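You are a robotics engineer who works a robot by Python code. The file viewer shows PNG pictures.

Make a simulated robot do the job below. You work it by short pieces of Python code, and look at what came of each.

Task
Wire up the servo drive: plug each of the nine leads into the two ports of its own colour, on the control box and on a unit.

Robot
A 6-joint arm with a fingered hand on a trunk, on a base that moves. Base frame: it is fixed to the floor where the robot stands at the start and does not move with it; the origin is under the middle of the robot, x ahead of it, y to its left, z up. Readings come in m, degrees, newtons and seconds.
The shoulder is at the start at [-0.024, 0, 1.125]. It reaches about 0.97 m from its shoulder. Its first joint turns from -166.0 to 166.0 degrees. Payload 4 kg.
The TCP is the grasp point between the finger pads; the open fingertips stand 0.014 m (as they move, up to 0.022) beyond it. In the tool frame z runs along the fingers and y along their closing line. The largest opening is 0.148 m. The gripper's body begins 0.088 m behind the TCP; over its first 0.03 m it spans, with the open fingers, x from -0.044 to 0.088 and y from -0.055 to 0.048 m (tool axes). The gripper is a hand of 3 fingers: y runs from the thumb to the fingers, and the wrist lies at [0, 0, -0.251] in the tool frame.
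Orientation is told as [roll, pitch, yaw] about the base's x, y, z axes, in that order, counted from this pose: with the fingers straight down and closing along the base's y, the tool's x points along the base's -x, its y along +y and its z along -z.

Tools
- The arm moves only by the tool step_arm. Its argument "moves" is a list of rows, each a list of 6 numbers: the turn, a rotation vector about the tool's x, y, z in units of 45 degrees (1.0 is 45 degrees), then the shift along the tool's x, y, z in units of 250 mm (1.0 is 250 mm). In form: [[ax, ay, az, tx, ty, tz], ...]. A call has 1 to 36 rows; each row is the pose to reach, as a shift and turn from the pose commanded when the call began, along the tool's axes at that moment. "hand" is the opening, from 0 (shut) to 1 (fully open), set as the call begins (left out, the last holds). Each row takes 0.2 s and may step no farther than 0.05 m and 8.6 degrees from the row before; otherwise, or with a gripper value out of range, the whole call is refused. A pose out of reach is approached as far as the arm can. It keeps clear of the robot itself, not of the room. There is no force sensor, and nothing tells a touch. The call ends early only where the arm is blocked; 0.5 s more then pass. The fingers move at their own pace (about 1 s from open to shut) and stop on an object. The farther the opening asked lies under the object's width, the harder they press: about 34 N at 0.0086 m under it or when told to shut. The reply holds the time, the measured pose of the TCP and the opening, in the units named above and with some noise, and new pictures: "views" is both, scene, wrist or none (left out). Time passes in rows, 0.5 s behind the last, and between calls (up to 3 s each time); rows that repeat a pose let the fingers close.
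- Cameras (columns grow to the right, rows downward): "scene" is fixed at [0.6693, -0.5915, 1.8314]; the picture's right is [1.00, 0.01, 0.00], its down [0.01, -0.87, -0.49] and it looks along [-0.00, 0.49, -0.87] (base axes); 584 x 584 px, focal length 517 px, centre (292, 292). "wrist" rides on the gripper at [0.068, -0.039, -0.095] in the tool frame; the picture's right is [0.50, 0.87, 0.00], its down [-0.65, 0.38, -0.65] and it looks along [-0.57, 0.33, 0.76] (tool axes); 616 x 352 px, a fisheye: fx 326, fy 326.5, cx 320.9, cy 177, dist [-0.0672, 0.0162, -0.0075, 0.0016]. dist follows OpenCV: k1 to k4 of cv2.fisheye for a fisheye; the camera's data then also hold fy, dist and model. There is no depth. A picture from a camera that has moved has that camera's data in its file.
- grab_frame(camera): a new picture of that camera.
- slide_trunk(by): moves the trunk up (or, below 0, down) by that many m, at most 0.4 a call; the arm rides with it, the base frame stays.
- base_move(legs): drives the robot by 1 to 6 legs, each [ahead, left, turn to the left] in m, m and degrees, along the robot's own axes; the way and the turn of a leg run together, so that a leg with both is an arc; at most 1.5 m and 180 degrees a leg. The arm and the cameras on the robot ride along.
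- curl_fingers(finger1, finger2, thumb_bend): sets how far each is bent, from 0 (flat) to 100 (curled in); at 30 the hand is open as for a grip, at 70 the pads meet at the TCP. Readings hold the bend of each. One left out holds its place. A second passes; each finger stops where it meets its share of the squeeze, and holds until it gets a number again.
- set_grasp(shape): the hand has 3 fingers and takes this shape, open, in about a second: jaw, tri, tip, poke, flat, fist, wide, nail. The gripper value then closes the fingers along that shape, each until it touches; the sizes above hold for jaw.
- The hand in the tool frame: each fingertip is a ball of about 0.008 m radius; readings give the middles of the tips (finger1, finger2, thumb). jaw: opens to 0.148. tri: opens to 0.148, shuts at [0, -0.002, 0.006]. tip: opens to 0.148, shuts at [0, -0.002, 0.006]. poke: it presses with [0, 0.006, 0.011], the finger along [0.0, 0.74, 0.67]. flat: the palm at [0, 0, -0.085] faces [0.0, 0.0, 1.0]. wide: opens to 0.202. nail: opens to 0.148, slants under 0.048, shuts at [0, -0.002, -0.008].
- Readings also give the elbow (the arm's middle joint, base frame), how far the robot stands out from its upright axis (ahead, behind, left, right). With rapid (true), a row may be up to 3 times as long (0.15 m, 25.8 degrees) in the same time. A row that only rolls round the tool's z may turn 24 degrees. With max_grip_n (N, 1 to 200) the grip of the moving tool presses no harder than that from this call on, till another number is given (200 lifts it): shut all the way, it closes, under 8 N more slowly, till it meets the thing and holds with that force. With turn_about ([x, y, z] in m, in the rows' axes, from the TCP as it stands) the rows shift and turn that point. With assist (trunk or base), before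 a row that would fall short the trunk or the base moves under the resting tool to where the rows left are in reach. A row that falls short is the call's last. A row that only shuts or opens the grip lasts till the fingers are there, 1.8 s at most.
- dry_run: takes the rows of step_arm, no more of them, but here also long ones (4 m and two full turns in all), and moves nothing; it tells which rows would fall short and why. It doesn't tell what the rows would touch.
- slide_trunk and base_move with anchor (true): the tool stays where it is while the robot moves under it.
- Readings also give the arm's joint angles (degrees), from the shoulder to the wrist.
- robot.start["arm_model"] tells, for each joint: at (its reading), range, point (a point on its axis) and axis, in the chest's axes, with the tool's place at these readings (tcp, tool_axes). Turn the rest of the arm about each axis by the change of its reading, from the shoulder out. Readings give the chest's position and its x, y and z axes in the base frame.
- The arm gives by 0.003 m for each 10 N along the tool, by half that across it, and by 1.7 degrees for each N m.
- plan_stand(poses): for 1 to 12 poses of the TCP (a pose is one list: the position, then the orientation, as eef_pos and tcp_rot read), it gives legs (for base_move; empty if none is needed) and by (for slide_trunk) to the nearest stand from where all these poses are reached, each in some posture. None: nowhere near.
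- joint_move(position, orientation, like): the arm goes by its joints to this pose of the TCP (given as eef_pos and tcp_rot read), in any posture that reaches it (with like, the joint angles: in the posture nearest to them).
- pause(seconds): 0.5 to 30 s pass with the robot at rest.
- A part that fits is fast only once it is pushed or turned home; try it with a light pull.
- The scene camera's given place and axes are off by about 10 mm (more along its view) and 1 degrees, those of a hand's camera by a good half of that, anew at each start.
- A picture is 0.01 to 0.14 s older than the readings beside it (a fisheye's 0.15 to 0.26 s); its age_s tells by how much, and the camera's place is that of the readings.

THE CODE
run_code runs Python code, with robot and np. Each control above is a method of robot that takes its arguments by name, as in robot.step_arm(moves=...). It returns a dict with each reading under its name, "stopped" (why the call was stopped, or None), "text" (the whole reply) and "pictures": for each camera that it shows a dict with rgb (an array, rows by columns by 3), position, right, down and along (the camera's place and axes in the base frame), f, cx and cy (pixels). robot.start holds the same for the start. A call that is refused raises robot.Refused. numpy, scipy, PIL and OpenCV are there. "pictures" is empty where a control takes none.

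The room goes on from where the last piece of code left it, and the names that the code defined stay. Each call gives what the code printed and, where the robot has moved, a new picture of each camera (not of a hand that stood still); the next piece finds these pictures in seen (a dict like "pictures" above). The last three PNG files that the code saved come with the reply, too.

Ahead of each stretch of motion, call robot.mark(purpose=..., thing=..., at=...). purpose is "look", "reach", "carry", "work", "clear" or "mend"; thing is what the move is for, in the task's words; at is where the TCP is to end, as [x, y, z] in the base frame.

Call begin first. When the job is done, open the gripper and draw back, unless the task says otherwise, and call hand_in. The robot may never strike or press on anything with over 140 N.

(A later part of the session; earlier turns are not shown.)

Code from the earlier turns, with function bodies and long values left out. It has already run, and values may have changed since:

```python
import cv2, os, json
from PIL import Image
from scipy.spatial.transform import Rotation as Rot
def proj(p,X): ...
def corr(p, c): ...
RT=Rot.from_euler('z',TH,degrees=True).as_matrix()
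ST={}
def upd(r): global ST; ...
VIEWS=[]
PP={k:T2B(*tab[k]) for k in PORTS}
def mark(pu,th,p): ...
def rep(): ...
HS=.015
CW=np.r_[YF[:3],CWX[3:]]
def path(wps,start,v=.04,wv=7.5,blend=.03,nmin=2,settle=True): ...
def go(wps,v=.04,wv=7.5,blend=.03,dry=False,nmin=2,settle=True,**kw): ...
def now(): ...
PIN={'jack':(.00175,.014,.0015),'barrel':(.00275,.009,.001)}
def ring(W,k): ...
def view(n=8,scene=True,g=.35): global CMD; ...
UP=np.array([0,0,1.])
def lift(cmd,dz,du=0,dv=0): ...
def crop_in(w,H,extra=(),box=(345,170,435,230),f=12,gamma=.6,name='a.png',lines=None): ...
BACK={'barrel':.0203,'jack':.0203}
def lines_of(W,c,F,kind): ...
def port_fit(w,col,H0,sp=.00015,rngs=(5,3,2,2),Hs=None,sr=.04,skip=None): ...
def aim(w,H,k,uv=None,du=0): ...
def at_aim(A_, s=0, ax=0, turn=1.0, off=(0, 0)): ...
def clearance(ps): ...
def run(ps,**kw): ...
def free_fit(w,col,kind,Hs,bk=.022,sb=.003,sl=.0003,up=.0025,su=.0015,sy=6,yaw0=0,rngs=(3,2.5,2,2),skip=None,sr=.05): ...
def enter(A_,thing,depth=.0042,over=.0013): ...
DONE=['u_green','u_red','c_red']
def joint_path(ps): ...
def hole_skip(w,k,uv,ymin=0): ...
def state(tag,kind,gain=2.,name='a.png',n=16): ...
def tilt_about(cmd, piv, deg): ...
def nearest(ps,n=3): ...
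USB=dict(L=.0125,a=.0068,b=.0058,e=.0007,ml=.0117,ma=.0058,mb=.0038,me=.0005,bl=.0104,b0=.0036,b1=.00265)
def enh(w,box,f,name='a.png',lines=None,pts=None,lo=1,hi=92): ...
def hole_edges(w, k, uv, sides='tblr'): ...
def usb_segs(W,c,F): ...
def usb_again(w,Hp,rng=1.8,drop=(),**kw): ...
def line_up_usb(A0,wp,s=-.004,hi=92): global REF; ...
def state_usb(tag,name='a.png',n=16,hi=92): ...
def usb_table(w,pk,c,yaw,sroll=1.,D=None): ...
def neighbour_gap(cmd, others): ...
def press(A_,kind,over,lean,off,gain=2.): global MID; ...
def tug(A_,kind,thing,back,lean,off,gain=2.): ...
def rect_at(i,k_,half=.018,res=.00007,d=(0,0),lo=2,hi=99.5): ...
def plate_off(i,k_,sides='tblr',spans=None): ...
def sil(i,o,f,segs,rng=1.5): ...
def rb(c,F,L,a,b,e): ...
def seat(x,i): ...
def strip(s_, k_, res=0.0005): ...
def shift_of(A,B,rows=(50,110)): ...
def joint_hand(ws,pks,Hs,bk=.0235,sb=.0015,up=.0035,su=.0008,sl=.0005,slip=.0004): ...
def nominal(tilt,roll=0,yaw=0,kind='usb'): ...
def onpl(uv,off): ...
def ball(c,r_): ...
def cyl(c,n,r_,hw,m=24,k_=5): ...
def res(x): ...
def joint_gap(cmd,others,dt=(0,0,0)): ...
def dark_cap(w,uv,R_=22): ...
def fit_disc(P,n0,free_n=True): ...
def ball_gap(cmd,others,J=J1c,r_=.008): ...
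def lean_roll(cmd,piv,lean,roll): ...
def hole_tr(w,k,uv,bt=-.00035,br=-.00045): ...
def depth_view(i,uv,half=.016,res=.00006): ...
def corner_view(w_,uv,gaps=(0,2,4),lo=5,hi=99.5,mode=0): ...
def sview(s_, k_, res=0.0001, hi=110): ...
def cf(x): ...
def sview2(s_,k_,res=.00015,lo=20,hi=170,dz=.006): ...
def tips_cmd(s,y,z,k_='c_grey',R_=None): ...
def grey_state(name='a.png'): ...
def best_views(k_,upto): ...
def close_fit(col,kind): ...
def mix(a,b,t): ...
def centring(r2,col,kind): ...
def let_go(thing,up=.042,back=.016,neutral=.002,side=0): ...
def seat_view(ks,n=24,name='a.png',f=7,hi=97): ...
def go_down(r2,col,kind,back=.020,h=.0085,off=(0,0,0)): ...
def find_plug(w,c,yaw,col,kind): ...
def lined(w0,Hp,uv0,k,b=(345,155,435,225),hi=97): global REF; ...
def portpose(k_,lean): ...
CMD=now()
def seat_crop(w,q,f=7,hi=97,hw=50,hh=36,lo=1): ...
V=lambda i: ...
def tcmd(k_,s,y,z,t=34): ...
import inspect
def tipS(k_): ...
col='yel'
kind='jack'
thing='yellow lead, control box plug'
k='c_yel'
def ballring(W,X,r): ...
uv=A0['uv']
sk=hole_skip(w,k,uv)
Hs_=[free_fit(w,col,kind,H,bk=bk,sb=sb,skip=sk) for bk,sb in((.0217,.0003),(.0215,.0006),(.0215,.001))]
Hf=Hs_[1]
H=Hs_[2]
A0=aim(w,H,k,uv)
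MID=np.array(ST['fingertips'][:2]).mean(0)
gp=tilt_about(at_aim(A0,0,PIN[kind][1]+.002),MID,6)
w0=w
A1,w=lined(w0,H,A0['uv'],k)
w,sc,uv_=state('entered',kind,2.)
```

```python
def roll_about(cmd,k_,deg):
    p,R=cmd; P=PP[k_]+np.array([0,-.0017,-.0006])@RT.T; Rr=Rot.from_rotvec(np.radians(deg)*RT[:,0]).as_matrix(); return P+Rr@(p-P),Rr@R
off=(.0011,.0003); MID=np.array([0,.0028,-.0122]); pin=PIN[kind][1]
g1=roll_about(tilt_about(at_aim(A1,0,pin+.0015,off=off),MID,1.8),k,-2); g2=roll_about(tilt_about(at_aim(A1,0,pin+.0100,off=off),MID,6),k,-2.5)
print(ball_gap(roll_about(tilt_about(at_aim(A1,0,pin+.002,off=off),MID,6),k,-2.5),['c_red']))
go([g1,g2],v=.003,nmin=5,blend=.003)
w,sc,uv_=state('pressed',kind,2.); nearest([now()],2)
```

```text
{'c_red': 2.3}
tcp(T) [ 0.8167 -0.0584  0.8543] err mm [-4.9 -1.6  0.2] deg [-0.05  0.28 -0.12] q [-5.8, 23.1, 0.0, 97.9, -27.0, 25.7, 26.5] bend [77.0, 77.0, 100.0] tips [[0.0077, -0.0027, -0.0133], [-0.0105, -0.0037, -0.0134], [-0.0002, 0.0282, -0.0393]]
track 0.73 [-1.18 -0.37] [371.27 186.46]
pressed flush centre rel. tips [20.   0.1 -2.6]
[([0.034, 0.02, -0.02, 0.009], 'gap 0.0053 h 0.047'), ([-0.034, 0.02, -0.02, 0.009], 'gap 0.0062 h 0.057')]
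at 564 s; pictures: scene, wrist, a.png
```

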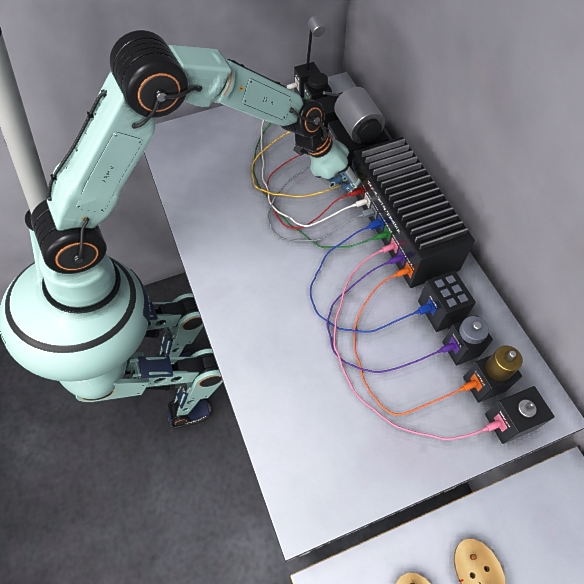

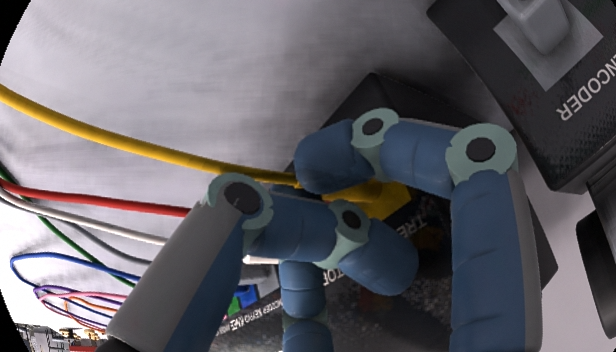

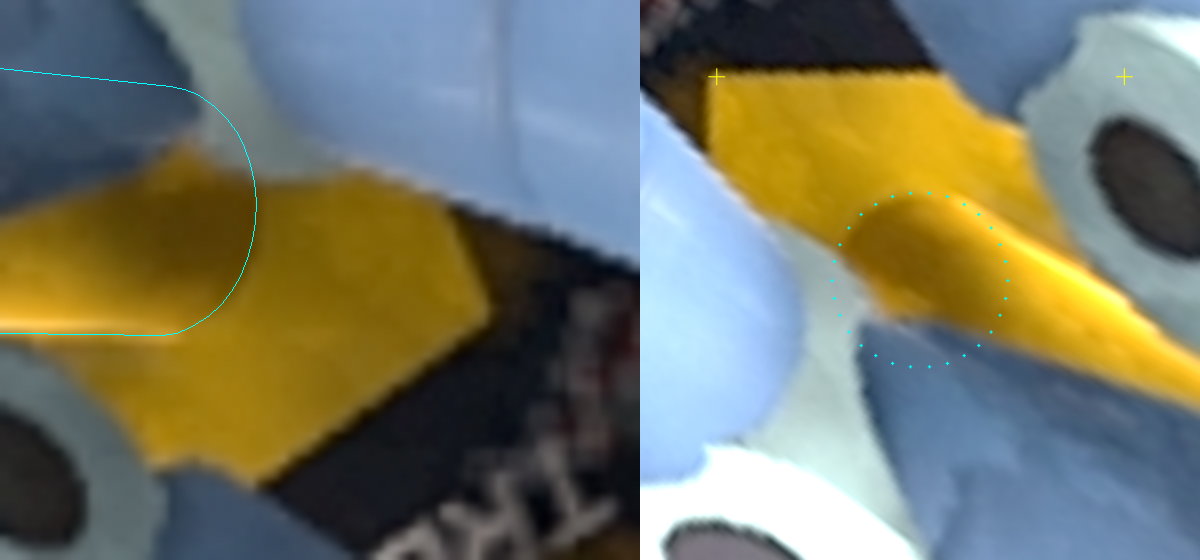

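```python
g=roll_about(tilt_about(at_aim(A1,0,pin-.0016,off=off),MID,6),k,-2.5); mark('work',thing,g[0]); go([g],v=.006,nmin=4)
w,sc,uv_=state('pulled',kind,2.)
```

```text
tcp(T) [ 0.8092 -0.0571  0.8547] err mm [-0.8 -0.4  0.7] deg [ 0.12  0.23 -0.12] q [-5.9, 22.0, 0.0, 99.9, -27.9, 24.8, 27.6] bend [76.0, 75.0, 100.0] tips [[0.0083, 0.0021, -0.0125], [-0.0088, 0.0023, -0.0122], [-0.0002, 0.0282, -0.0393]]
track 0.86 [-0.96 -0.49] [381.32 187.1 ]
pulled flush centre rel. tips [22.2 -2.1 -4.4]
at 565 s; pictures: scene, wrist, a.png
```

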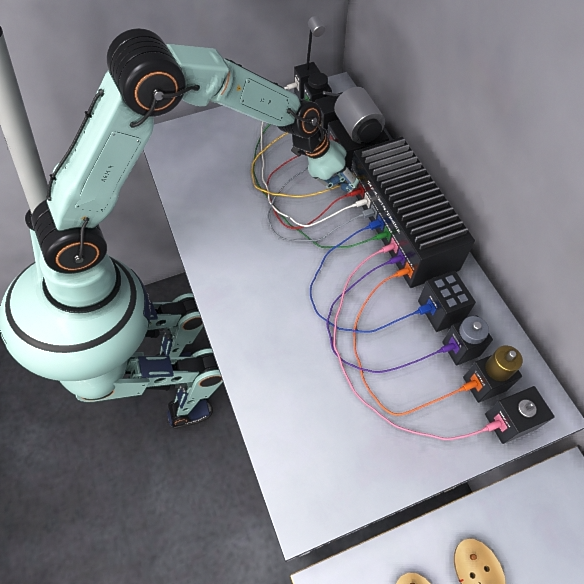

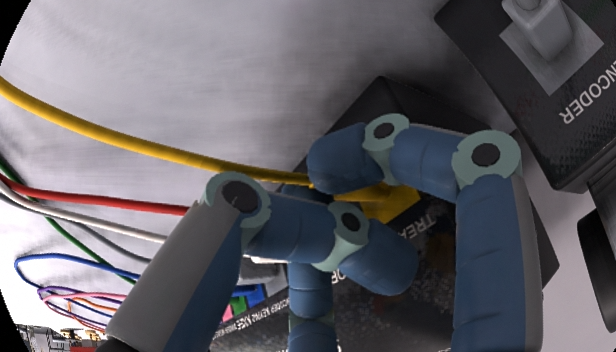

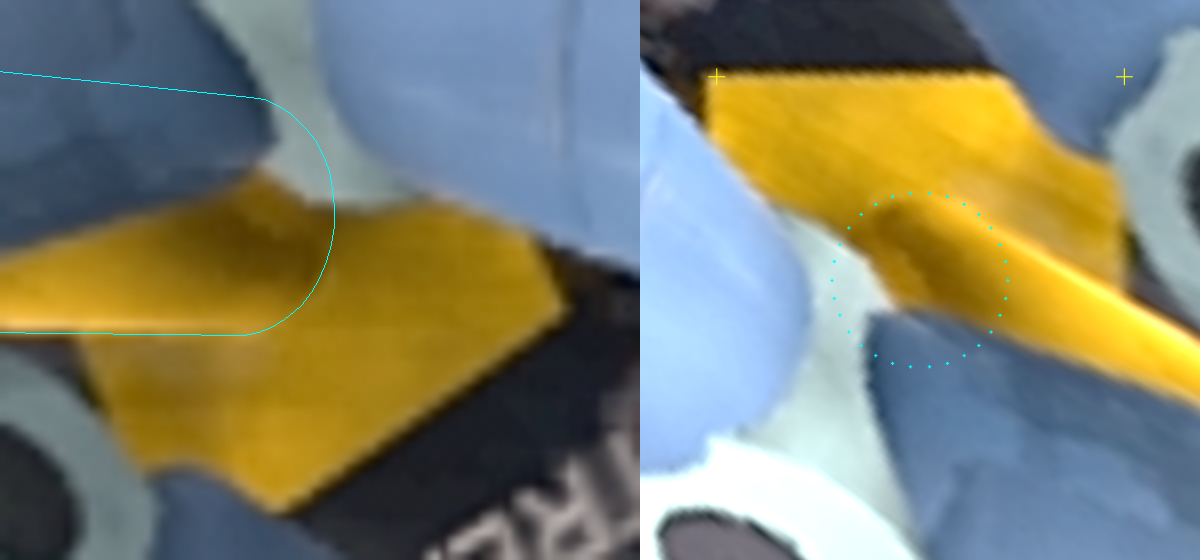

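```python
let_go(thing,up=.044,back=.008); DONE.append(k)
w,sc=seat_view(['c_yel','u_grey'])
```

```text
tcp(T) [ 0.8033 -0.058   0.8983] err mm [-0.7 -1.3  0.2] deg [ 0.06  0.15 -0.09] q [-6.0, 17.5, 0.0, 99.3, -23.8, 29.4, 23.0] bend [69.0, 69.0, 58.0] tips [[0.0179, 0.0094, -0.0076], [-0.017, 0.01, -0.0079], [0.0003, -0.0188, -0.0077]]
at 566 s; pictures: scene, wrist, a.png
```

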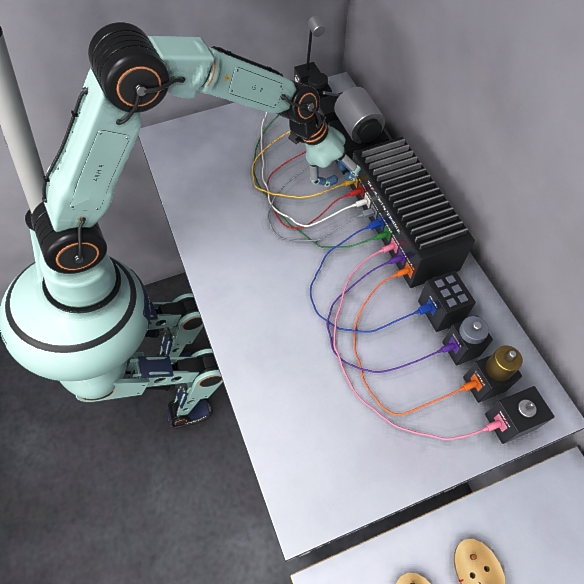

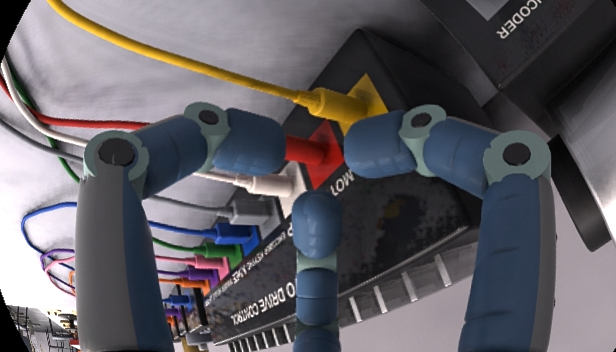

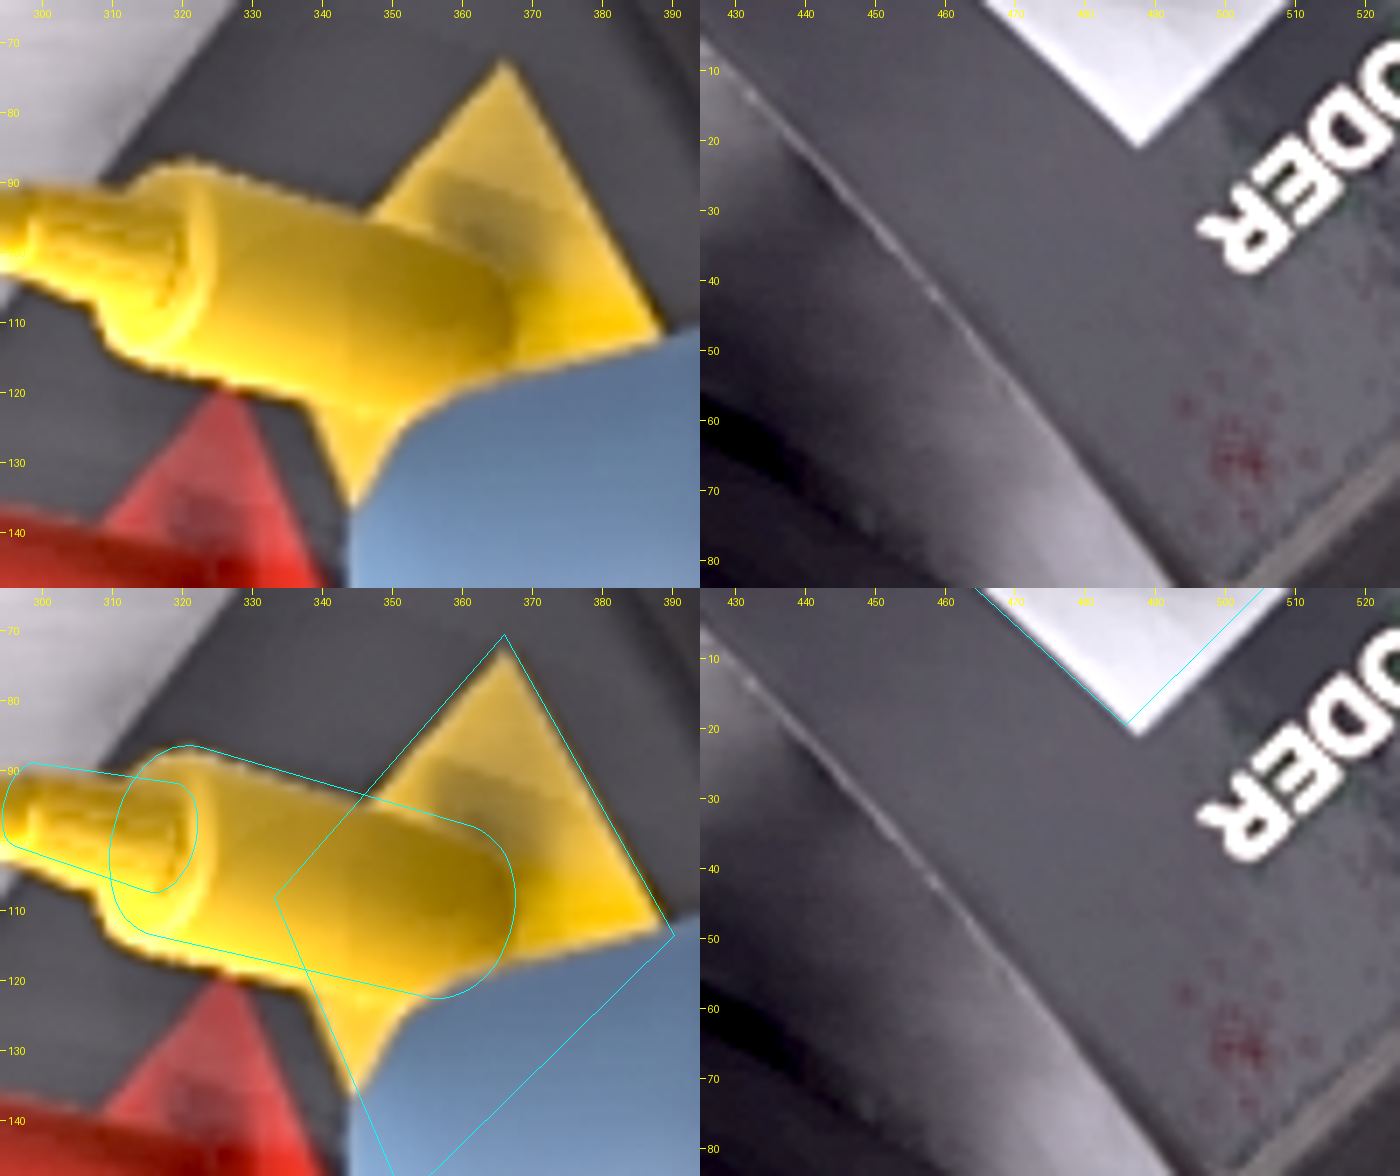

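```python
vi,w,sc=view(40,True)
a=np.array(enh(w,(170,120,350,310),7,None,hi=99)); Image.fromarray(a).save('a.png')
Image.fromarray(np.hstack([seat_crop(w,q,f=8,hw=36,hh=28) for q in('c_grey','c_bl')])).save('b.png')
```

```text
at 566 s; pictures: a.png, b.png
```

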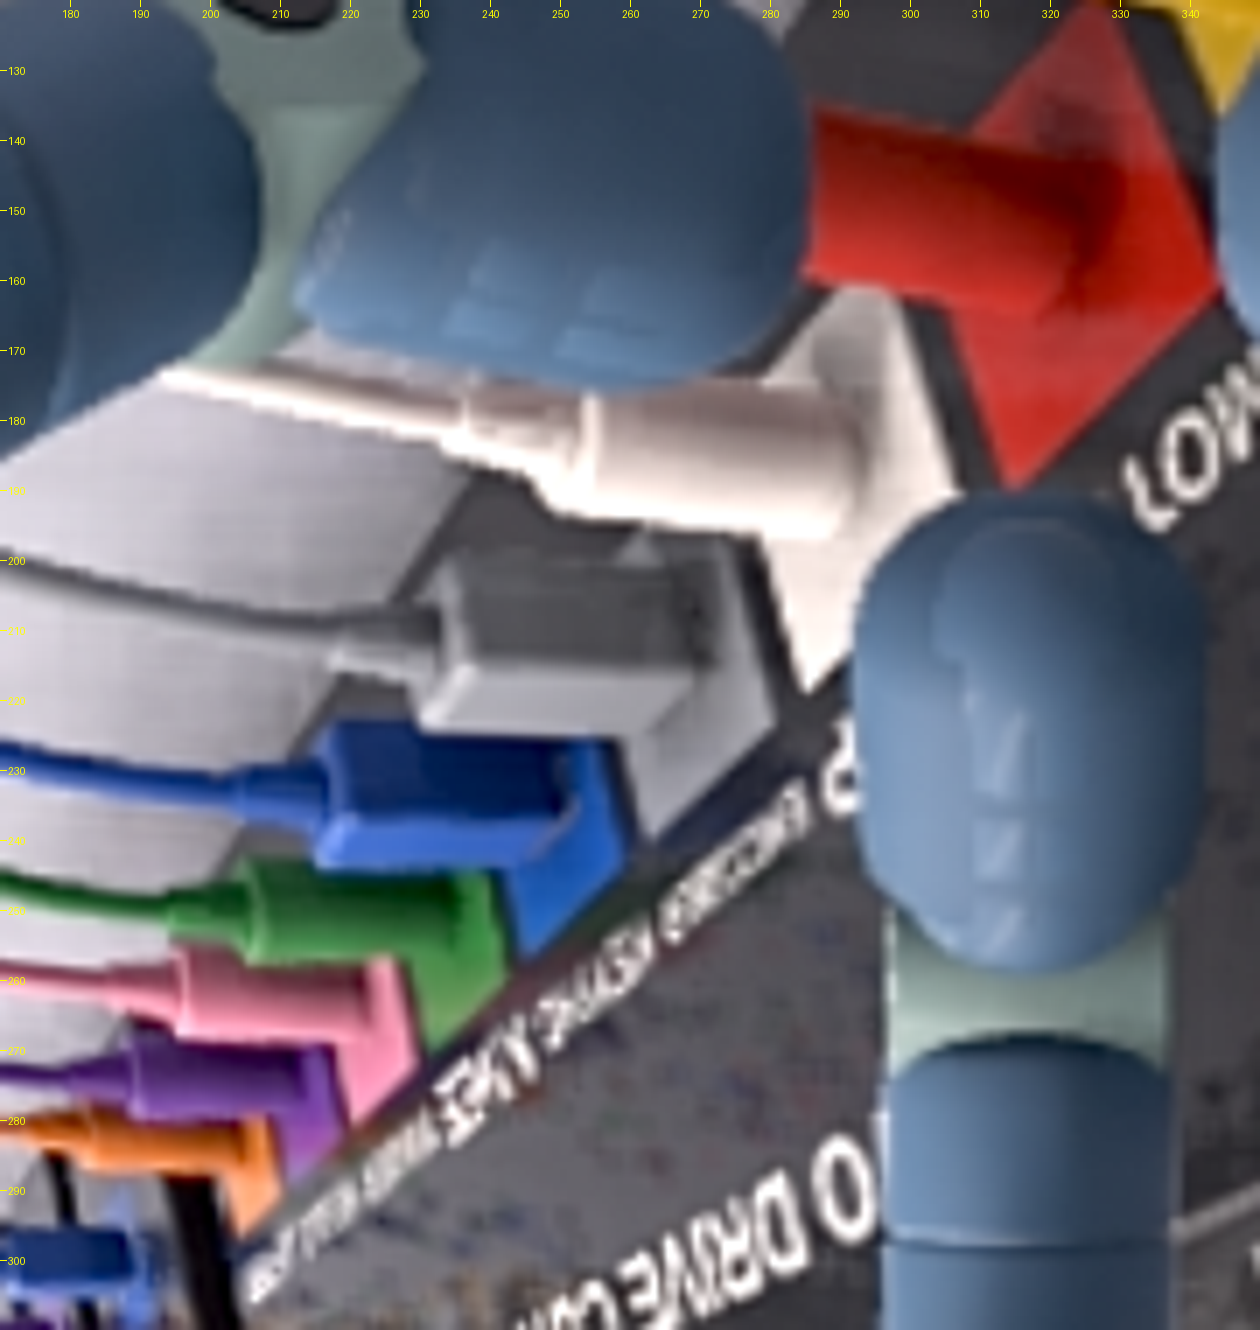

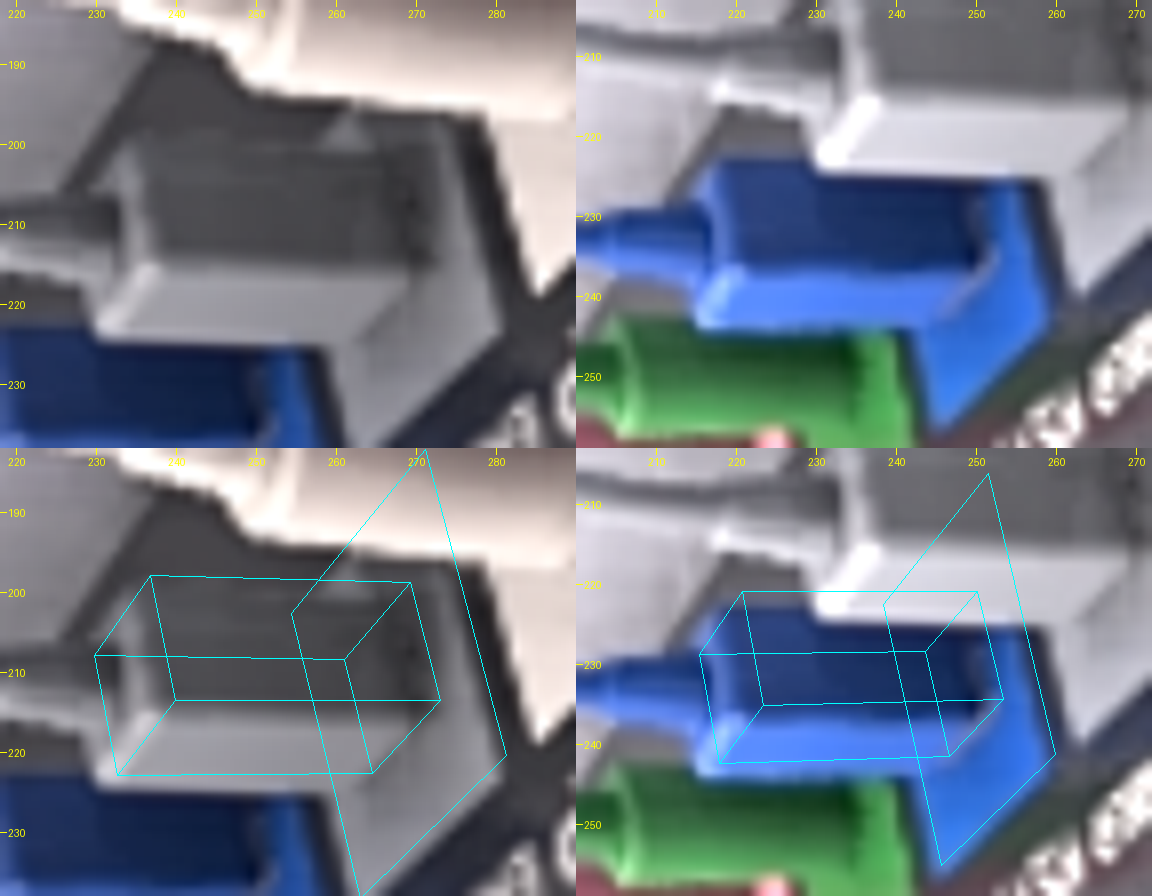

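```python
print(len(VIEWS), type(VIEWS[-1]), list(VIEWS[-1].keys()) if isinstance(VIEWS[-1],dict) else [type(a) for a in VIEWS[-1]])
for i,v_ in enumerate(VIEWS):
    w_=v_ if isinstance(v_,dict) else v_[0]
    if 'st' in w_ and w_['st'].get('clock',0)>195:
        P_=np.array(w_['position'])@RT
        if P_[0]>.68: print(i,w_['st']['clock'],P_.round(3),w_['st']['bend'],end=' | ')
```

```text
257 <class 'tuple'> [<class 'dict'>, <class 'dict'>]
94 196.6 [0.69  0.181 0.976] [69.0, 69.0, 58.0] | 95 201.2 [ 0.724 -0.375  0.912] [69.0, 69.0, 100.0] | 97 207.8 [ 0.802 -0.366  0.908] [69.0, 69.0, 100.0] | 98 210.3 [ 0.808 -0.372  0.893] [77.0, 77.0, 100.0] | 99 213.7 [ 0.768 -0.725  0.976] [77.0, 77.0, 100.0] | 100 217.8 [ 0.714 -0.548  0.921] [77.0, 77.0, 100.0] | 101 219.1 [ 0.73  -0.547  0.931] [77.0, 77.0, 100.0] | 102 220.6 [ 0.738 -0.549  0.93 ] [77.0, 77.0, 100.0] | 103 222.9 [ 0.75  -0.548  0.93 ] [78.0, 78.0, 100.0] | 104 224.4 [ 0.743 -0.548  0.93 ] [77.0, 76.0, 100.0] | 108 236.0 [ 0.715 -0.275  0.932] [75.0, 77.0, 100.0] | 109 237.3 [ 0.726 -0.273  0.935] [75.0, 77.0, 100.0] | 110 239.0 [ 0.733 -0.275  0.934] [76.0, 77.0, 100.0] | 111 240.8 [ 0.739 -0.274  0.929] [77.0, 78.0, 100.0] | 112 242.1 [ 0.735 -0.274  0.929] [75.0, 77.0, 100.0] | 113 242.1 [ 0.735 -0.274  0.929] [75.0, 77.0, 100.0] | 114 248.4 [ 0.752 -0.511  0.911] [69.0, 69.0, 100.0] | 115 251.2 [ 0.729 -0.515  0.894] [76.0, 76.0, 100.0] | 116 251.2 [ 0.729 -0.515  0.894] [76.0, 76.0, 100.0] | 117 252.7 [ 0.719 -0.542  0.932] [76.0, 76.0, 100.0] | 118 257.7 [ 0.708 -0.387  0.938] [76.0, 76.0, 100.0] | 119 258.9 [ 0.723 -0.392  0.947] [76.0, 76.0, 100.0] | 120 260.4 [ 0.73  -0.393  0.945] [76.0, 77.0, 100.0] | 121 261.9 [ 0.735 -0.392  0.944] [77.0, 78.0, 100.0] | 122 263.7 [ 0.738 -0.392  0.94 ] [78.0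, 79.0, 100.0] | 123 264.7 [ 0.736 -0.393  0.937] [78.0, 79.0, 100.0] | 124 266.4 [ 0.731 -0.392  0.938] [76.0, 77.0, 100.0] | 125 267.3 [ 0.729 -0.392  0.937] [76.0, 76.0, 100.0] | 129 281.0 [ 0.705 -0.13   0.922] [76.0, 76.0, 100.0] | 130 282.5 [ 0.72  -0.127  0.928] [76.0, 76.0, 100.0] | 131 284.1 [ 0.73  -0.129  0.925] [76.0, 77.0, 100.0] | 132 286.3 [ 0.738 -0.128  0.919] [78.0, 78.0, 100.0] | 133 288.2 [ 0.729 -0.128  0.92 ] [76.0, 76.0, 100.0] | 136 300.9 [ 0.71  -0.465  0.922] [77.0, 77.0, 100.0] | 137 302.3 [ 0.727 -0.463  0.932] [77.0, 77.0, 100.0] | 138 303.8 [ 0.735 -0.465  0.93 ] [77.0, 77.0, 100.0] | 139 306.0 [ 0.742 -0.464  0.923] [78.0, 78.0, 100.0] | 140 307.3 [ 0.737 -0.464  0.923] [77.0, 77.0, 100.0] | 143 320.4 [ 0.717 -0.228  0.924] [77.0, 77.0, 100.0] | 144 321.7 [ 0.728 -0.226  0.926] [77.0, 77.0, 100.0] | 145 323.2 [ 0.736 -0.228  0.925] [77.0, 77.0, 100.0] | 146 325.3 [ 0.744 -0.227  0.918] [78.0, 78.0, 100.0] | 147 326.6 [ 0.738 -0.227  0.918] [77.0, 77.0, 100.0] | 148 327.6 [ 0.738 -0.228  0.918] [76.0, 76.0, 100.0] | 154 348.3 [0.706 0.096 0.927] [77.0, 77.0, 100.0] | 155 349.9 [0.728 0.1   0.932] [77.0, 77.0, 100.0] | 156 351.5 [0.736 0.1   0.929] [78.0, 77.0, 100.0] | 157 353.5 [0.746 0.1   0.926] [80.0, 79.0, 100.0] | 158 355.2 [0.738 0.1   0.926] [77.0, 77.0, 100.0] | 161 368.9 [ 0.705 -0.091  0.914] [77.0, 77.0, 100.0] | 162 370.2 [ 0.715 -0.094  0.919] [77.0, 77.0, 100.0] | 163 372.1 [ 0.723 -0.096  0.918] [77.0, 78.0, 100.0] | 164 373.8 [ 0.719 -0.096  0.908] [78.0, 78.0, 100.0] | 165 375.5 [ 0.72  -0.096  0.901] [79.0, 79.0, 100.0] | 166 377.5 [ 0.725 -0.097  0.9  ] [80.0, 80.0, 100.0] | 167 377.5 [ 0.725 -0.097  0.9  ] [80.0, 80.0, 100.0] | 168 378.6 [ 0.726 -0.096  0.9  ] [80.0, 80.0, 100.0] | 169 380.2 [ 0.718 -0.096  0.898] [78.0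, 78.0, 100.0] | 170 381.3 [ 0.717 -0.096  0.899] [77.0, 77.0, 100.0] | 171 382.9 [ 0.701 -0.097  0.94 ] [69.0, 69.0, 58.0] | 172 384.1 [ 0.702 -0.096  0.94 ] [65.0, 66.0, 100.0] | 173 385.7 [ 0.699 -0.095  0.91 ] [65.0, 65.0, 100.0] | 174 386.9 [ 0.699 -0.095  0.909] [69.0, 70.0, 100.0] | 175 388.8 [ 0.705 -0.096  0.911] [70.0, 70.0, 100.0] | 176 390.5 [ 0.705 -0.094  0.91 ] [70.0, 70.0, 100.0] | 177 400.6 [ 0.708 -0.095  0.91 ] [69.0, 71.0, 100.0] | 178 403.2 [ 0.704 -0.095  0.91 ] [70.0, 70.0, 100.0] | 179 404.5 [ 0.702 -0.096  0.909] [69.0, 72.0, 100.0] | 180 407.1 [ 0.702 -0.093  0.91 ] [66.0, 66.0, 100.0] | 181 411.7 [ 0.71  -0.094  0.912] [71.0, 68.0, 100.0] | 182 413.0 [ 0.712 -0.094  0.912] [71.0, 68.0, 100.0] | 183 414.7 [ 0.707 -0.095  0.912] [70.0, 68.0, 100.0] | 184 417.5 [ 0.699 -0.095  0.951] [64.0, 64.0, 100.0] | 195 445.2 [ 0.713 -0.637  0.925] [75.0, 77.0, 100.0] | 196 446.7 [ 0.723 -0.644  0.933] [75.0, 77.0, 100.0] | 197 448.2 [ 0.732 -0.645  0.931] [76.0, 78.0, 100.0] | 198 450.4 [ 0.737 -0.643  0.923] [77.0, 80.0, 100.0] | 199 451.9 [ 0.728 -0.642  0.923] [75.0, 77.0, 100.0] | 200 452.8 [ 0.727 -0.644  0.922] [75.0, 77.0, 100.0] | 201 454.3 [ 0.712 -0.644  0.964] [69.0, 69.0, 58.0] | 211 480.3 [ 0.711 -0.196  0.919] [76.0, 76.0, 100.0] | 212 481.7 [ 0.722 -0.193  0.924] [76.0, 76.0, 100.0] | 213 483.4 [ 0.731 -0.196  0.922] [76.0, 76.0, 100.0] | 214 485.4 [ 0.738 -0.196  0.915] [78.0, 77.0, 100.0] | 215 486.7 [ 0.731 -0.195  0.913] [76.0, 76.0, 100.0] | 216 488.2 [ 0.724 -0.195  0.957] [70.0, 69.0, 58.0] | 226 515.0 [0.715 0.235 0.924] [77.0, 77.0, 100.0] | 227 516.8 [0.725 0.238 0.927] [77.0, 77.0, 100.0] | 228 518.4 [0.733 0.237 0.924] [77.0, 77.0, 100.0] | 229 520.7 [0.741 0.237 0.916] [78.0, 79.0, 100.0] | 230 522.0 [0.735 0.236 0.918] [76.0, 77.0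, 100.0] | 231 523.6 [0.727 0.237 0.962] [69.0, 69.0, 58.0] | 232 526.6 [0.705 0.103 0.957] [66.0, 66.0, 100.0] | 233 526.6 [0.706 0.103 0.957] [66.0, 66.0, 100.0] | 234 528.4 [0.711 0.103 0.922] [65.0, 65.0, 100.0] | 235 529.5 [0.711 0.103 0.922] [70.0, 70.0, 100.0] | 236 531.2 [0.717 0.104 0.924] [70.0, 70.0, 100.0] | 237 532.5 [0.711 0.104 0.922] [68.0, 68.0, 100.0] | 238 535.2 [0.705 0.103 0.964] [64.0, 64.0, 100.0] | 250 558.4 [0.708 0.018 0.915] [76.0, 75.0, 100.0] | 251 559.7 [0.724 0.019 0.924] [76.0, 75.0, 100.0] | 252 561.2 [0.733 0.016 0.922] [76.0, 76.0, 100.0] | 253 563.6 [0.742 0.02  0.913] [77.0, 77.0, 100.0] | 254 564.8 [0.735 0.021 0.913] [76.0, 75.0, 100.0] | 255 566.2 [0.729 0.021 0.956] [69.0, 69.0, 58.0] | 256 566.2 [0.729 0.02  0.957] [69.0, 69.0, 58.0] |
at 566 s; pictures: none, as the robot has not moved
```

```python
from scipy.ndimage import map_coordinates, gaussian_filter
def plate_shift(w,q,rng=4):
    W=corr(w,CW); im=gaussian_filter(w['f32'][...,2 if q[2:]=='bl' else 1].astype(float),.5); C=[PP[q]+HS*(a*RT[:,1]+b_*UP) for a,b_ in((1,1),(1,-1),(-1,-1),(-1,1),(1,1))]; P=[];N=[]; c0=proj(W,PP[q])[0]
    for i in range(4):
        X=np.linspace(C[i],C[i+1],32)[1:-1]; p_=proj(W,X); t=np.gradient(p_,axis=0); n=np.c_[t[:,1],-t[:,0]]; n/=np.linalg.norm(n,axis=1)[:,None]; n*=np.sign(((p_-c0)*n).sum(1))[:,None]; P.append(p_);N.append(n)
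    P=np.vstack(P);N=np.vstack(N); f=lambda Q:map_coordinates(im,[Q[:,1]-.5,Q[:,0]-.5],order=1,mode='nearest'); best=(-1e9,)
    for dx in np.arange(-rng,rng+.01,.2):
        for dy in np.arange(-rng,rng+.01,.2):
            Q=P+[dx,dy]; s_=np.clip(f(Q-.6*N)-f(Q+.6*N),0,None).sum()
            if s_>best[0]: best=(s_,dx,dy)
    return np.array(best[1:])
def toprect(w,q,res=.0001,dz=None,sh=None,side=False):
    W=corr(w,CW); sh=plate_shift(w,q) if sh is None else sh
    s_,y_=np.meshgrid(np.arange(.032,-.006,-res),np.arange(.0105,-.0105,-res))
    X=PP[q]-s_.reshape(-1,1)*RT[:,0]+(USB['a']*RT[:,1]+y_.reshape(-1,1)*UP if side else y_.reshape(-1,1)*RT[:,1]+USB['b']*UP)
    p_=(proj(W,X)+sh-.5).reshape(*s_.shape,2).astype(np.float32); im=cv2.remap(w['f32'].astype(np.float32),p_[...,0],p_[...,1],cv2.INTER_CUBIC); im=np.ascontiguousarray((np.clip(im/np.percentile(im.max(2),98),0,1)**.8*255).astype(np.uint8))
    for t in(0,.0247):
        x=int((.032-t)/res); cv2.line(im,(x,0),(x,45),(255,255,0)); cv2.line(im,(x,165),(x,210),(255,255,0))
    cv2.putText(im,'%s %.0f %s'%(q,w['st']['clock'],sh.round(1)),(80,14),0,.45,(255,0,0)); return im
VW=lambda i:VIEWS[i][0]
L_=[(184,'c_grey'),(256,'c_grey'),(233,'u_grey'),(238,'u_grey'),(184,'c_bl'),(256,'c_bl'),(171,'c_grey'),(171,'c_bl')]
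ims=[np.hstack([toprect(VW(i),q),toprect(VW(i),q,side=True)]) for i,q in L_]
Image.fromarray(np.hstack([np.vstack(ims[:4]),np.vstack(ims[4:])])).save('a.png')
```

```text
at 566 s; pictures: a.png
```

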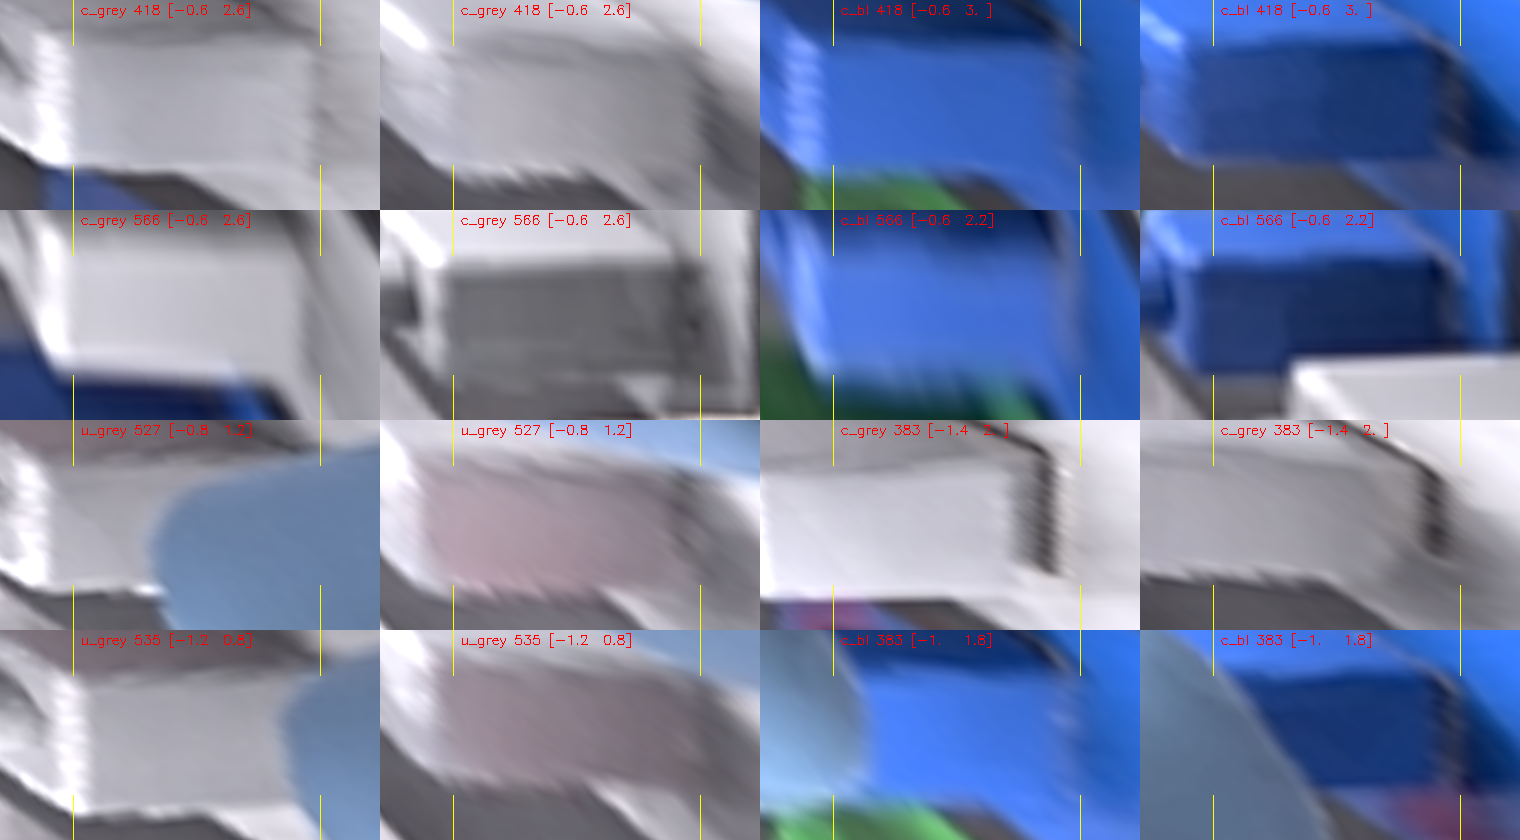

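```python
k='c_bl'; thing='blue lead, control box plug'
hv=tcmd(k,.045,0,.034)
ps=path([lift(mix(CMD,hv,.4),.008,-.006),hv],CMD,.04,7.5,.03); clearance(ps)
o=joint_path(ps+[tcmd(k,.039,0,-.0007),tcmd(k,.028,0,.0008),tcmd('u_bl',.07,.1,.05),tcmd('u_bl',.045,0,.034),tcmd('u_bl',.039,0,-.0007),tcmd('u_bl',.028,0,.0008)]); print(o.round(0))
```

```text
clear: box 0.021 table 0.080 wall 0.377 rows 8
min |j5| 14 max step [18. 13. 18. 17. 16. 19.] range [ -5.  14.  79. -22.  14. -73.] [ 40.  36. 107.  49.  39.  21.] err 0.0
[[ -5.  17. 100. -22.  28.  21.   0.]
 [ -1.  15. 103. -17.  24.  14.   0.]
 [  3.  14. 105.  -6.  20.   1.   0.]
 [  9.  14. 106.  12.  17. -19.   0.]
 [ 13.  14. 107.  27.  17. -36.   0.]
 [ 15.  15. 107.  36.  17. -46.   0.]
 [ 16.  15. 107.  39.  18. -49.   0.]
 [ 16.  15. 107.  40.  18. -50.   0.]
 [ 15.  19. 107.  49.  14. -60.   0.]
 [ 15.  20. 105.  45.  15. -55.   0.]
 [ 33.  19.  99.  49.  31. -69.   0.]
 [ 40.  31.  81.  46.  39. -70.   0.]
 [ 39.  35.  81.  49.  36. -73.   0.]
 [ 39.  36.  79.  48.  37. -70.   0.]]
at 566 s; pictures: none, as the robot has not moved
```

```python
mark('mend',thing,tcmd(k,.039,0,-.0007)[0])
run(ps,max_grip_n=21)
upd(robot.curl_fingers(finger1=65,finger2=65,thumb_bend=100))
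vi,w,sc=view(24); rep()
Image.fromarray(np.hstack([seat_crop(w,q) for q in('c_bl','c_grey')])).save('a.png')
ims=[np.hstack([toprect(w_,q),toprect(w_,q,side=True)]) for w_,q in((VW(184),'c_grey'),(w,'c_grey'),(w,'c_bl'))]; Image.fromarray(np.vstack(ims)).save('b.png')
```

```text
tcp(T) [ 0.7911 -0.1969  0.9013] err mm [ 0.6 -1.2  0.4] deg [-0.16  0.   -0.07] q [15.8, 14.8, 0.0, 107.0, 39.2, 17.6, -49.2] bend [70.0, 70.0, 95.0] tips [[0.0102, 0.0062, 0.0009], [-0.0107, 0.0057, 0.0011], [-0.0004, 0.0245, -0.0338]]
at 569 s; pictures: scene, wrist, a.png, b.png
```

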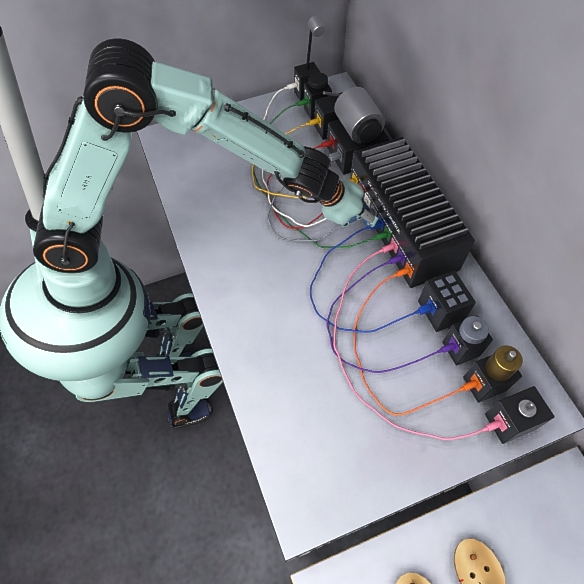

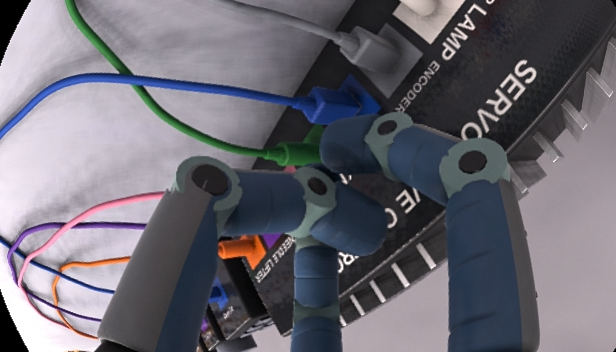

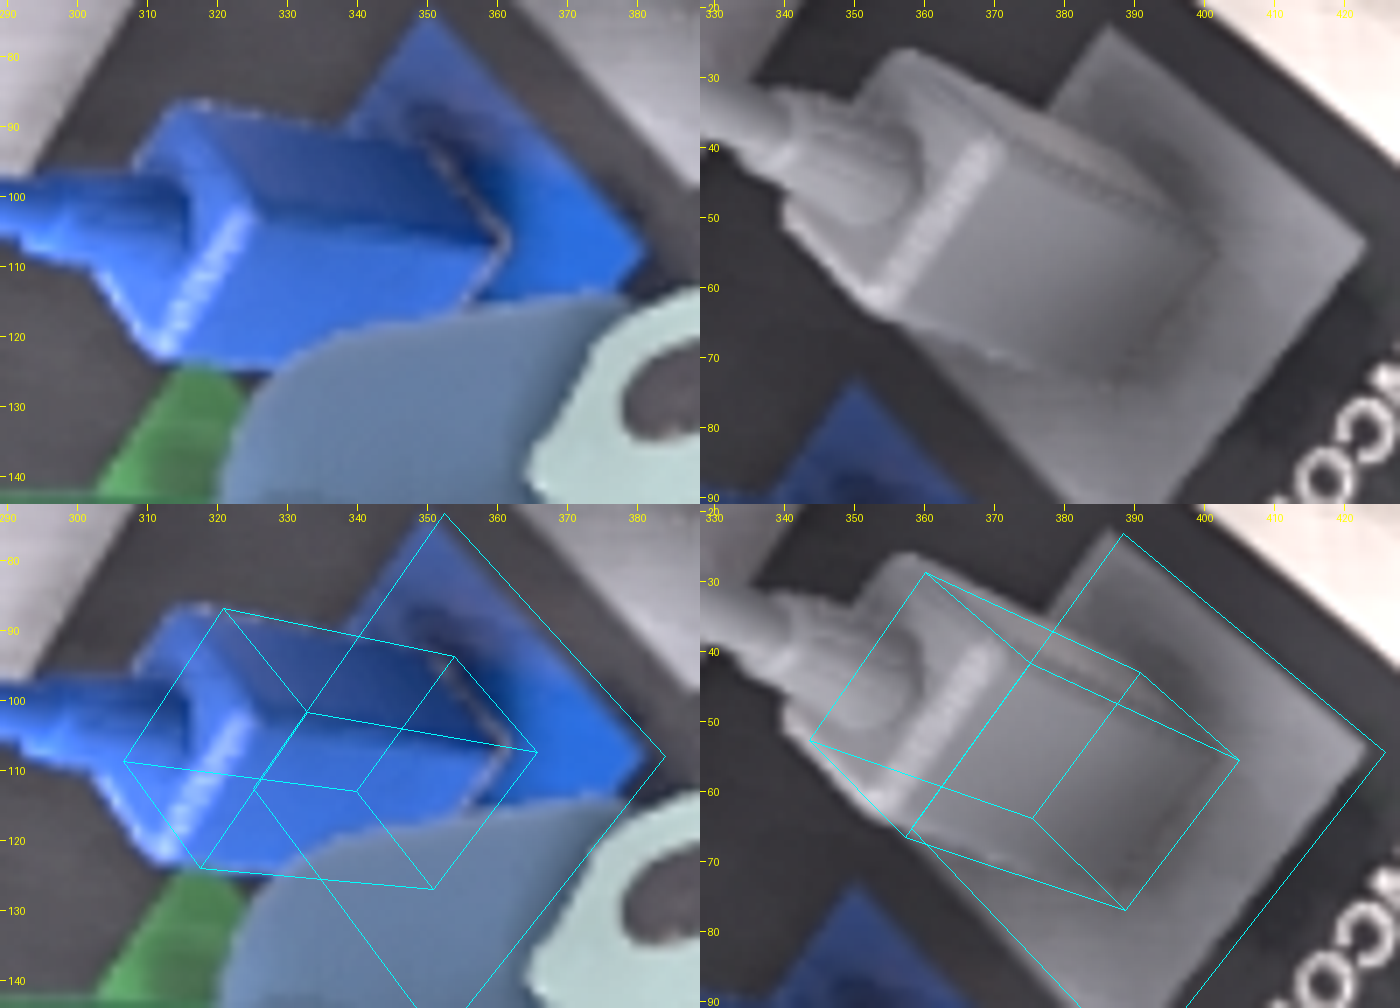

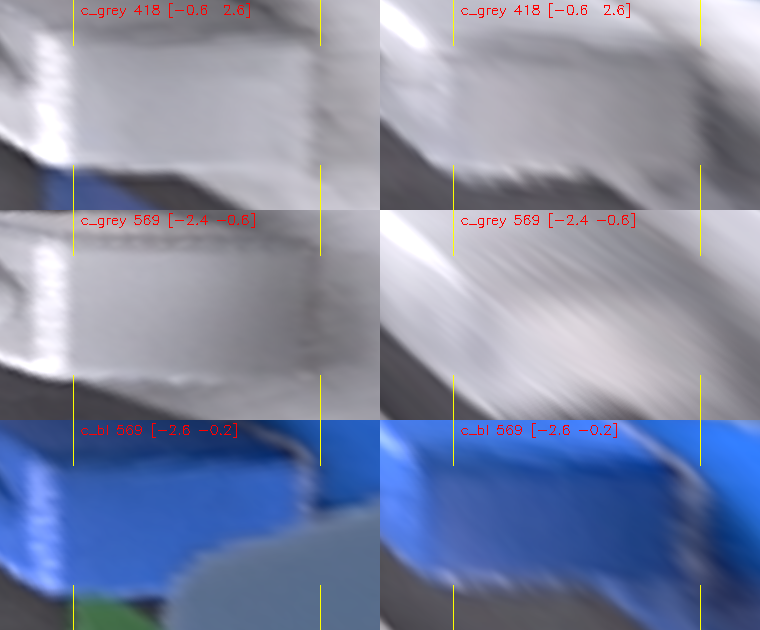

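```python
upd(robot.curl_fingers(finger1=65,finger2=65,thumb_bend=100)); print(ST['bend'],ST['fingertips'])
assert ST['bend'][0]<=66 and ST['bend'][1]<=66
go([tcmd(k,.0390,0,-.0007)],v=.012,nmin=4)
vi,w,sc=view(16); rep(); print(plate_shift(w,k),plate_shift(w,'c_grey'))
Image.fromarray(seat_crop(w,k,f=6,hw=70,hh=45)).save('a.png')
```

```text
[65.0, 65.0, 100.0] [[0.015, 0.008, 0.006], [-0.0154, 0.0089, 0.0055], [0.0005, 0.027, -0.041]]
tcp(T) [ 0.7969 -0.1955  0.866 ] err mm [ 0.4 -0.3  0.1] deg [ 0.16 -0.15 -0.09] q [15.5, 18.8, 0.0, 107.5, 51.0, 14.5, -60.8] bend [65.0, 65.0, 100.0] tips [[0.015, 0.008, 0.006], [-0.0154, 0.0089, 0.0055], [-0.0001, 0.0274, -0.0378]]
[-4.  -0.6] [-4.  -0.6]
at 572 s; pictures: scene, wrist, a.png
```

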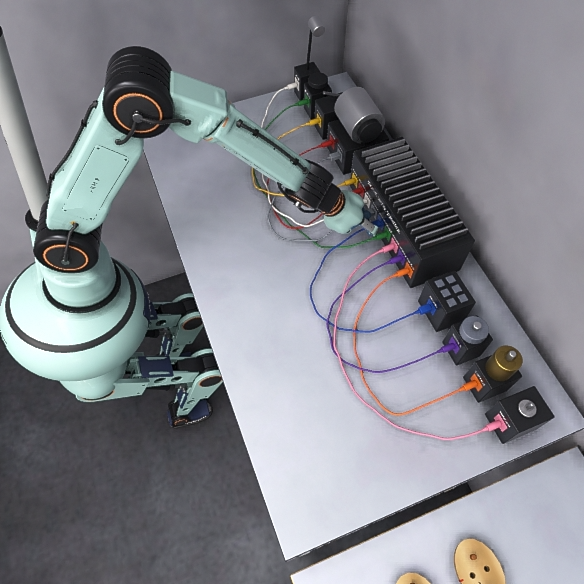

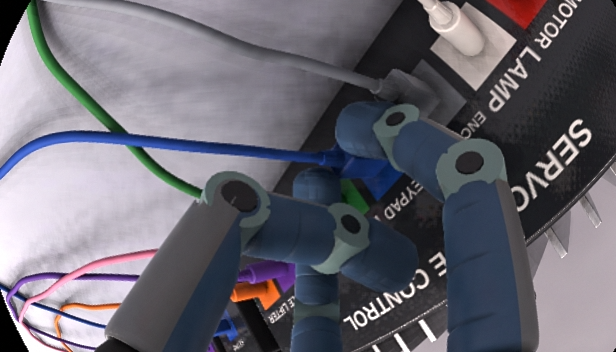

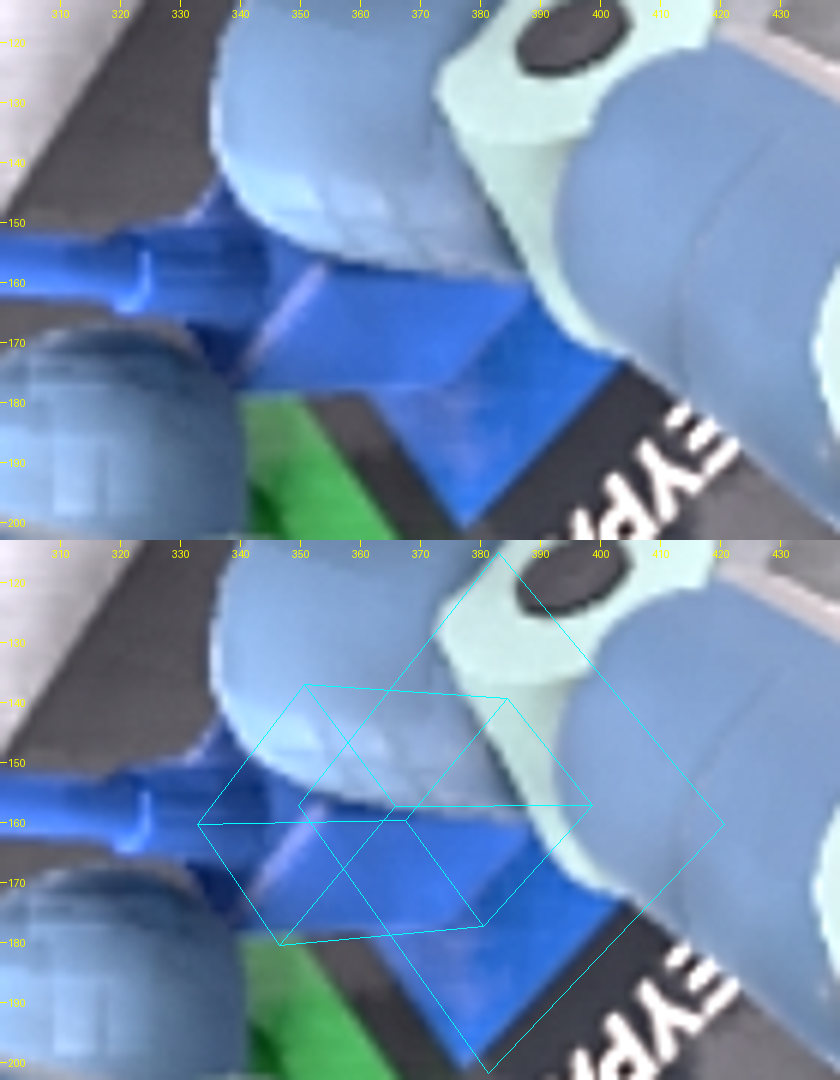

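```python
def plate_edges(W,q):
    C=[PP[q]+HS*(a*RT[:,1]+b_*UP) for a,b_ in((1,1),(1,-1),(-1,-1),(-1,1),(1,1))]; X=[];N=[]; c0=proj(W,PP[q])[0]
    for i in range(4):
        x=np.linspace(C[i],C[i+1],32)[1:-1]; p_=proj(W,x); t=np.gradient(p_,axis=0); n=np.c_[t[:,1],-t[:,0]]; n/=np.linalg.norm(n,axis=1)[:,None]; n*=np.sign(((p_-c0)*n).sum(1))[:,None]; X.append(x);N.append(n)
    return np.vstack(X),np.vstack(N)
CH={'bl':2,'grey':1,'wh':1,'white':1,'red':0,'yel':0,'green':1,'pink':0,'pur':2,'or':0}
def reg3(w,qs,x0=(0,0,0)):
    from scipy.optimize import minimize
    W=corr(w,CW); D=[(plate_edges(W,q),gaussian_filter(w['f32'][...,CH[q[2:]]].astype(float),.6)) for q in qs]
    def cost(x):
        s_=0
        for (X,N),im in D:
            Q=proj(W,X+RT@np.array(x)*.001); ok=(Q[:,0]>2)&(Q[:,0]<613)&(Q[:,1]>2)&(Q[:,1]<349); f=lambda Q:map_coordinates(im,[Q[:,1]-.5,Q[:,0]-.5],order=1,mode='nearest'); s_+=np.sqrt(np.clip(f(Q-.6*N)-f(Q+.6*N),0,None)[ok]+4).sum()-2*ok.sum()
        return -s_
    G=[(cost((a,b,c)),a,b,c) for a in np.arange(-3.5,3.6,.7) for b in np.arange(-3.5,3.6,.7) for c in np.arange(-3.5,3.6,.7)]; G.sort()
    o=min([minimize(cost,g[1:],method='Nelder-Mead',options=dict(xatol=.02,fatol=.01,initial_simplex=np.array(g[1:])+np.r_[np.zeros((1,3)),np.eye(3)*.5])) for g in G[:4]],key=lambda o:o.fun); return o.x.round(2)
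n_=len(VIEWS)-1
print('now',reg3(w,['c_bl','c_grey','c_wh','c_red']),'hover',reg3(VW(n_-1),['c_bl','c_grey','c_wh','c_or']))
print('c_grey mend',reg3(VW(183),['c_grey','c_wh','c_red','c_yel']),reg3(VW(180),['c_grey','c_wh','c_red','c_yel']),'u_grey',reg3(VW(234),['u_grey','u_red','c_yel']),reg3(VW(236),['u_grey','u_red','c_yel']))
```

```text
now [-0.6  -1.28 -1.69] hover [-1.06 -0.5  -0.6 ]
c_grey mend [-0.01 -1.28  0.64] [ 0.58 -0.64  0.2 ] u_grey [-0.82 -0.83  0.57] [-0.53 -0.66  1.15]
at 572 s; pictures: none, as the robot has not moved
```

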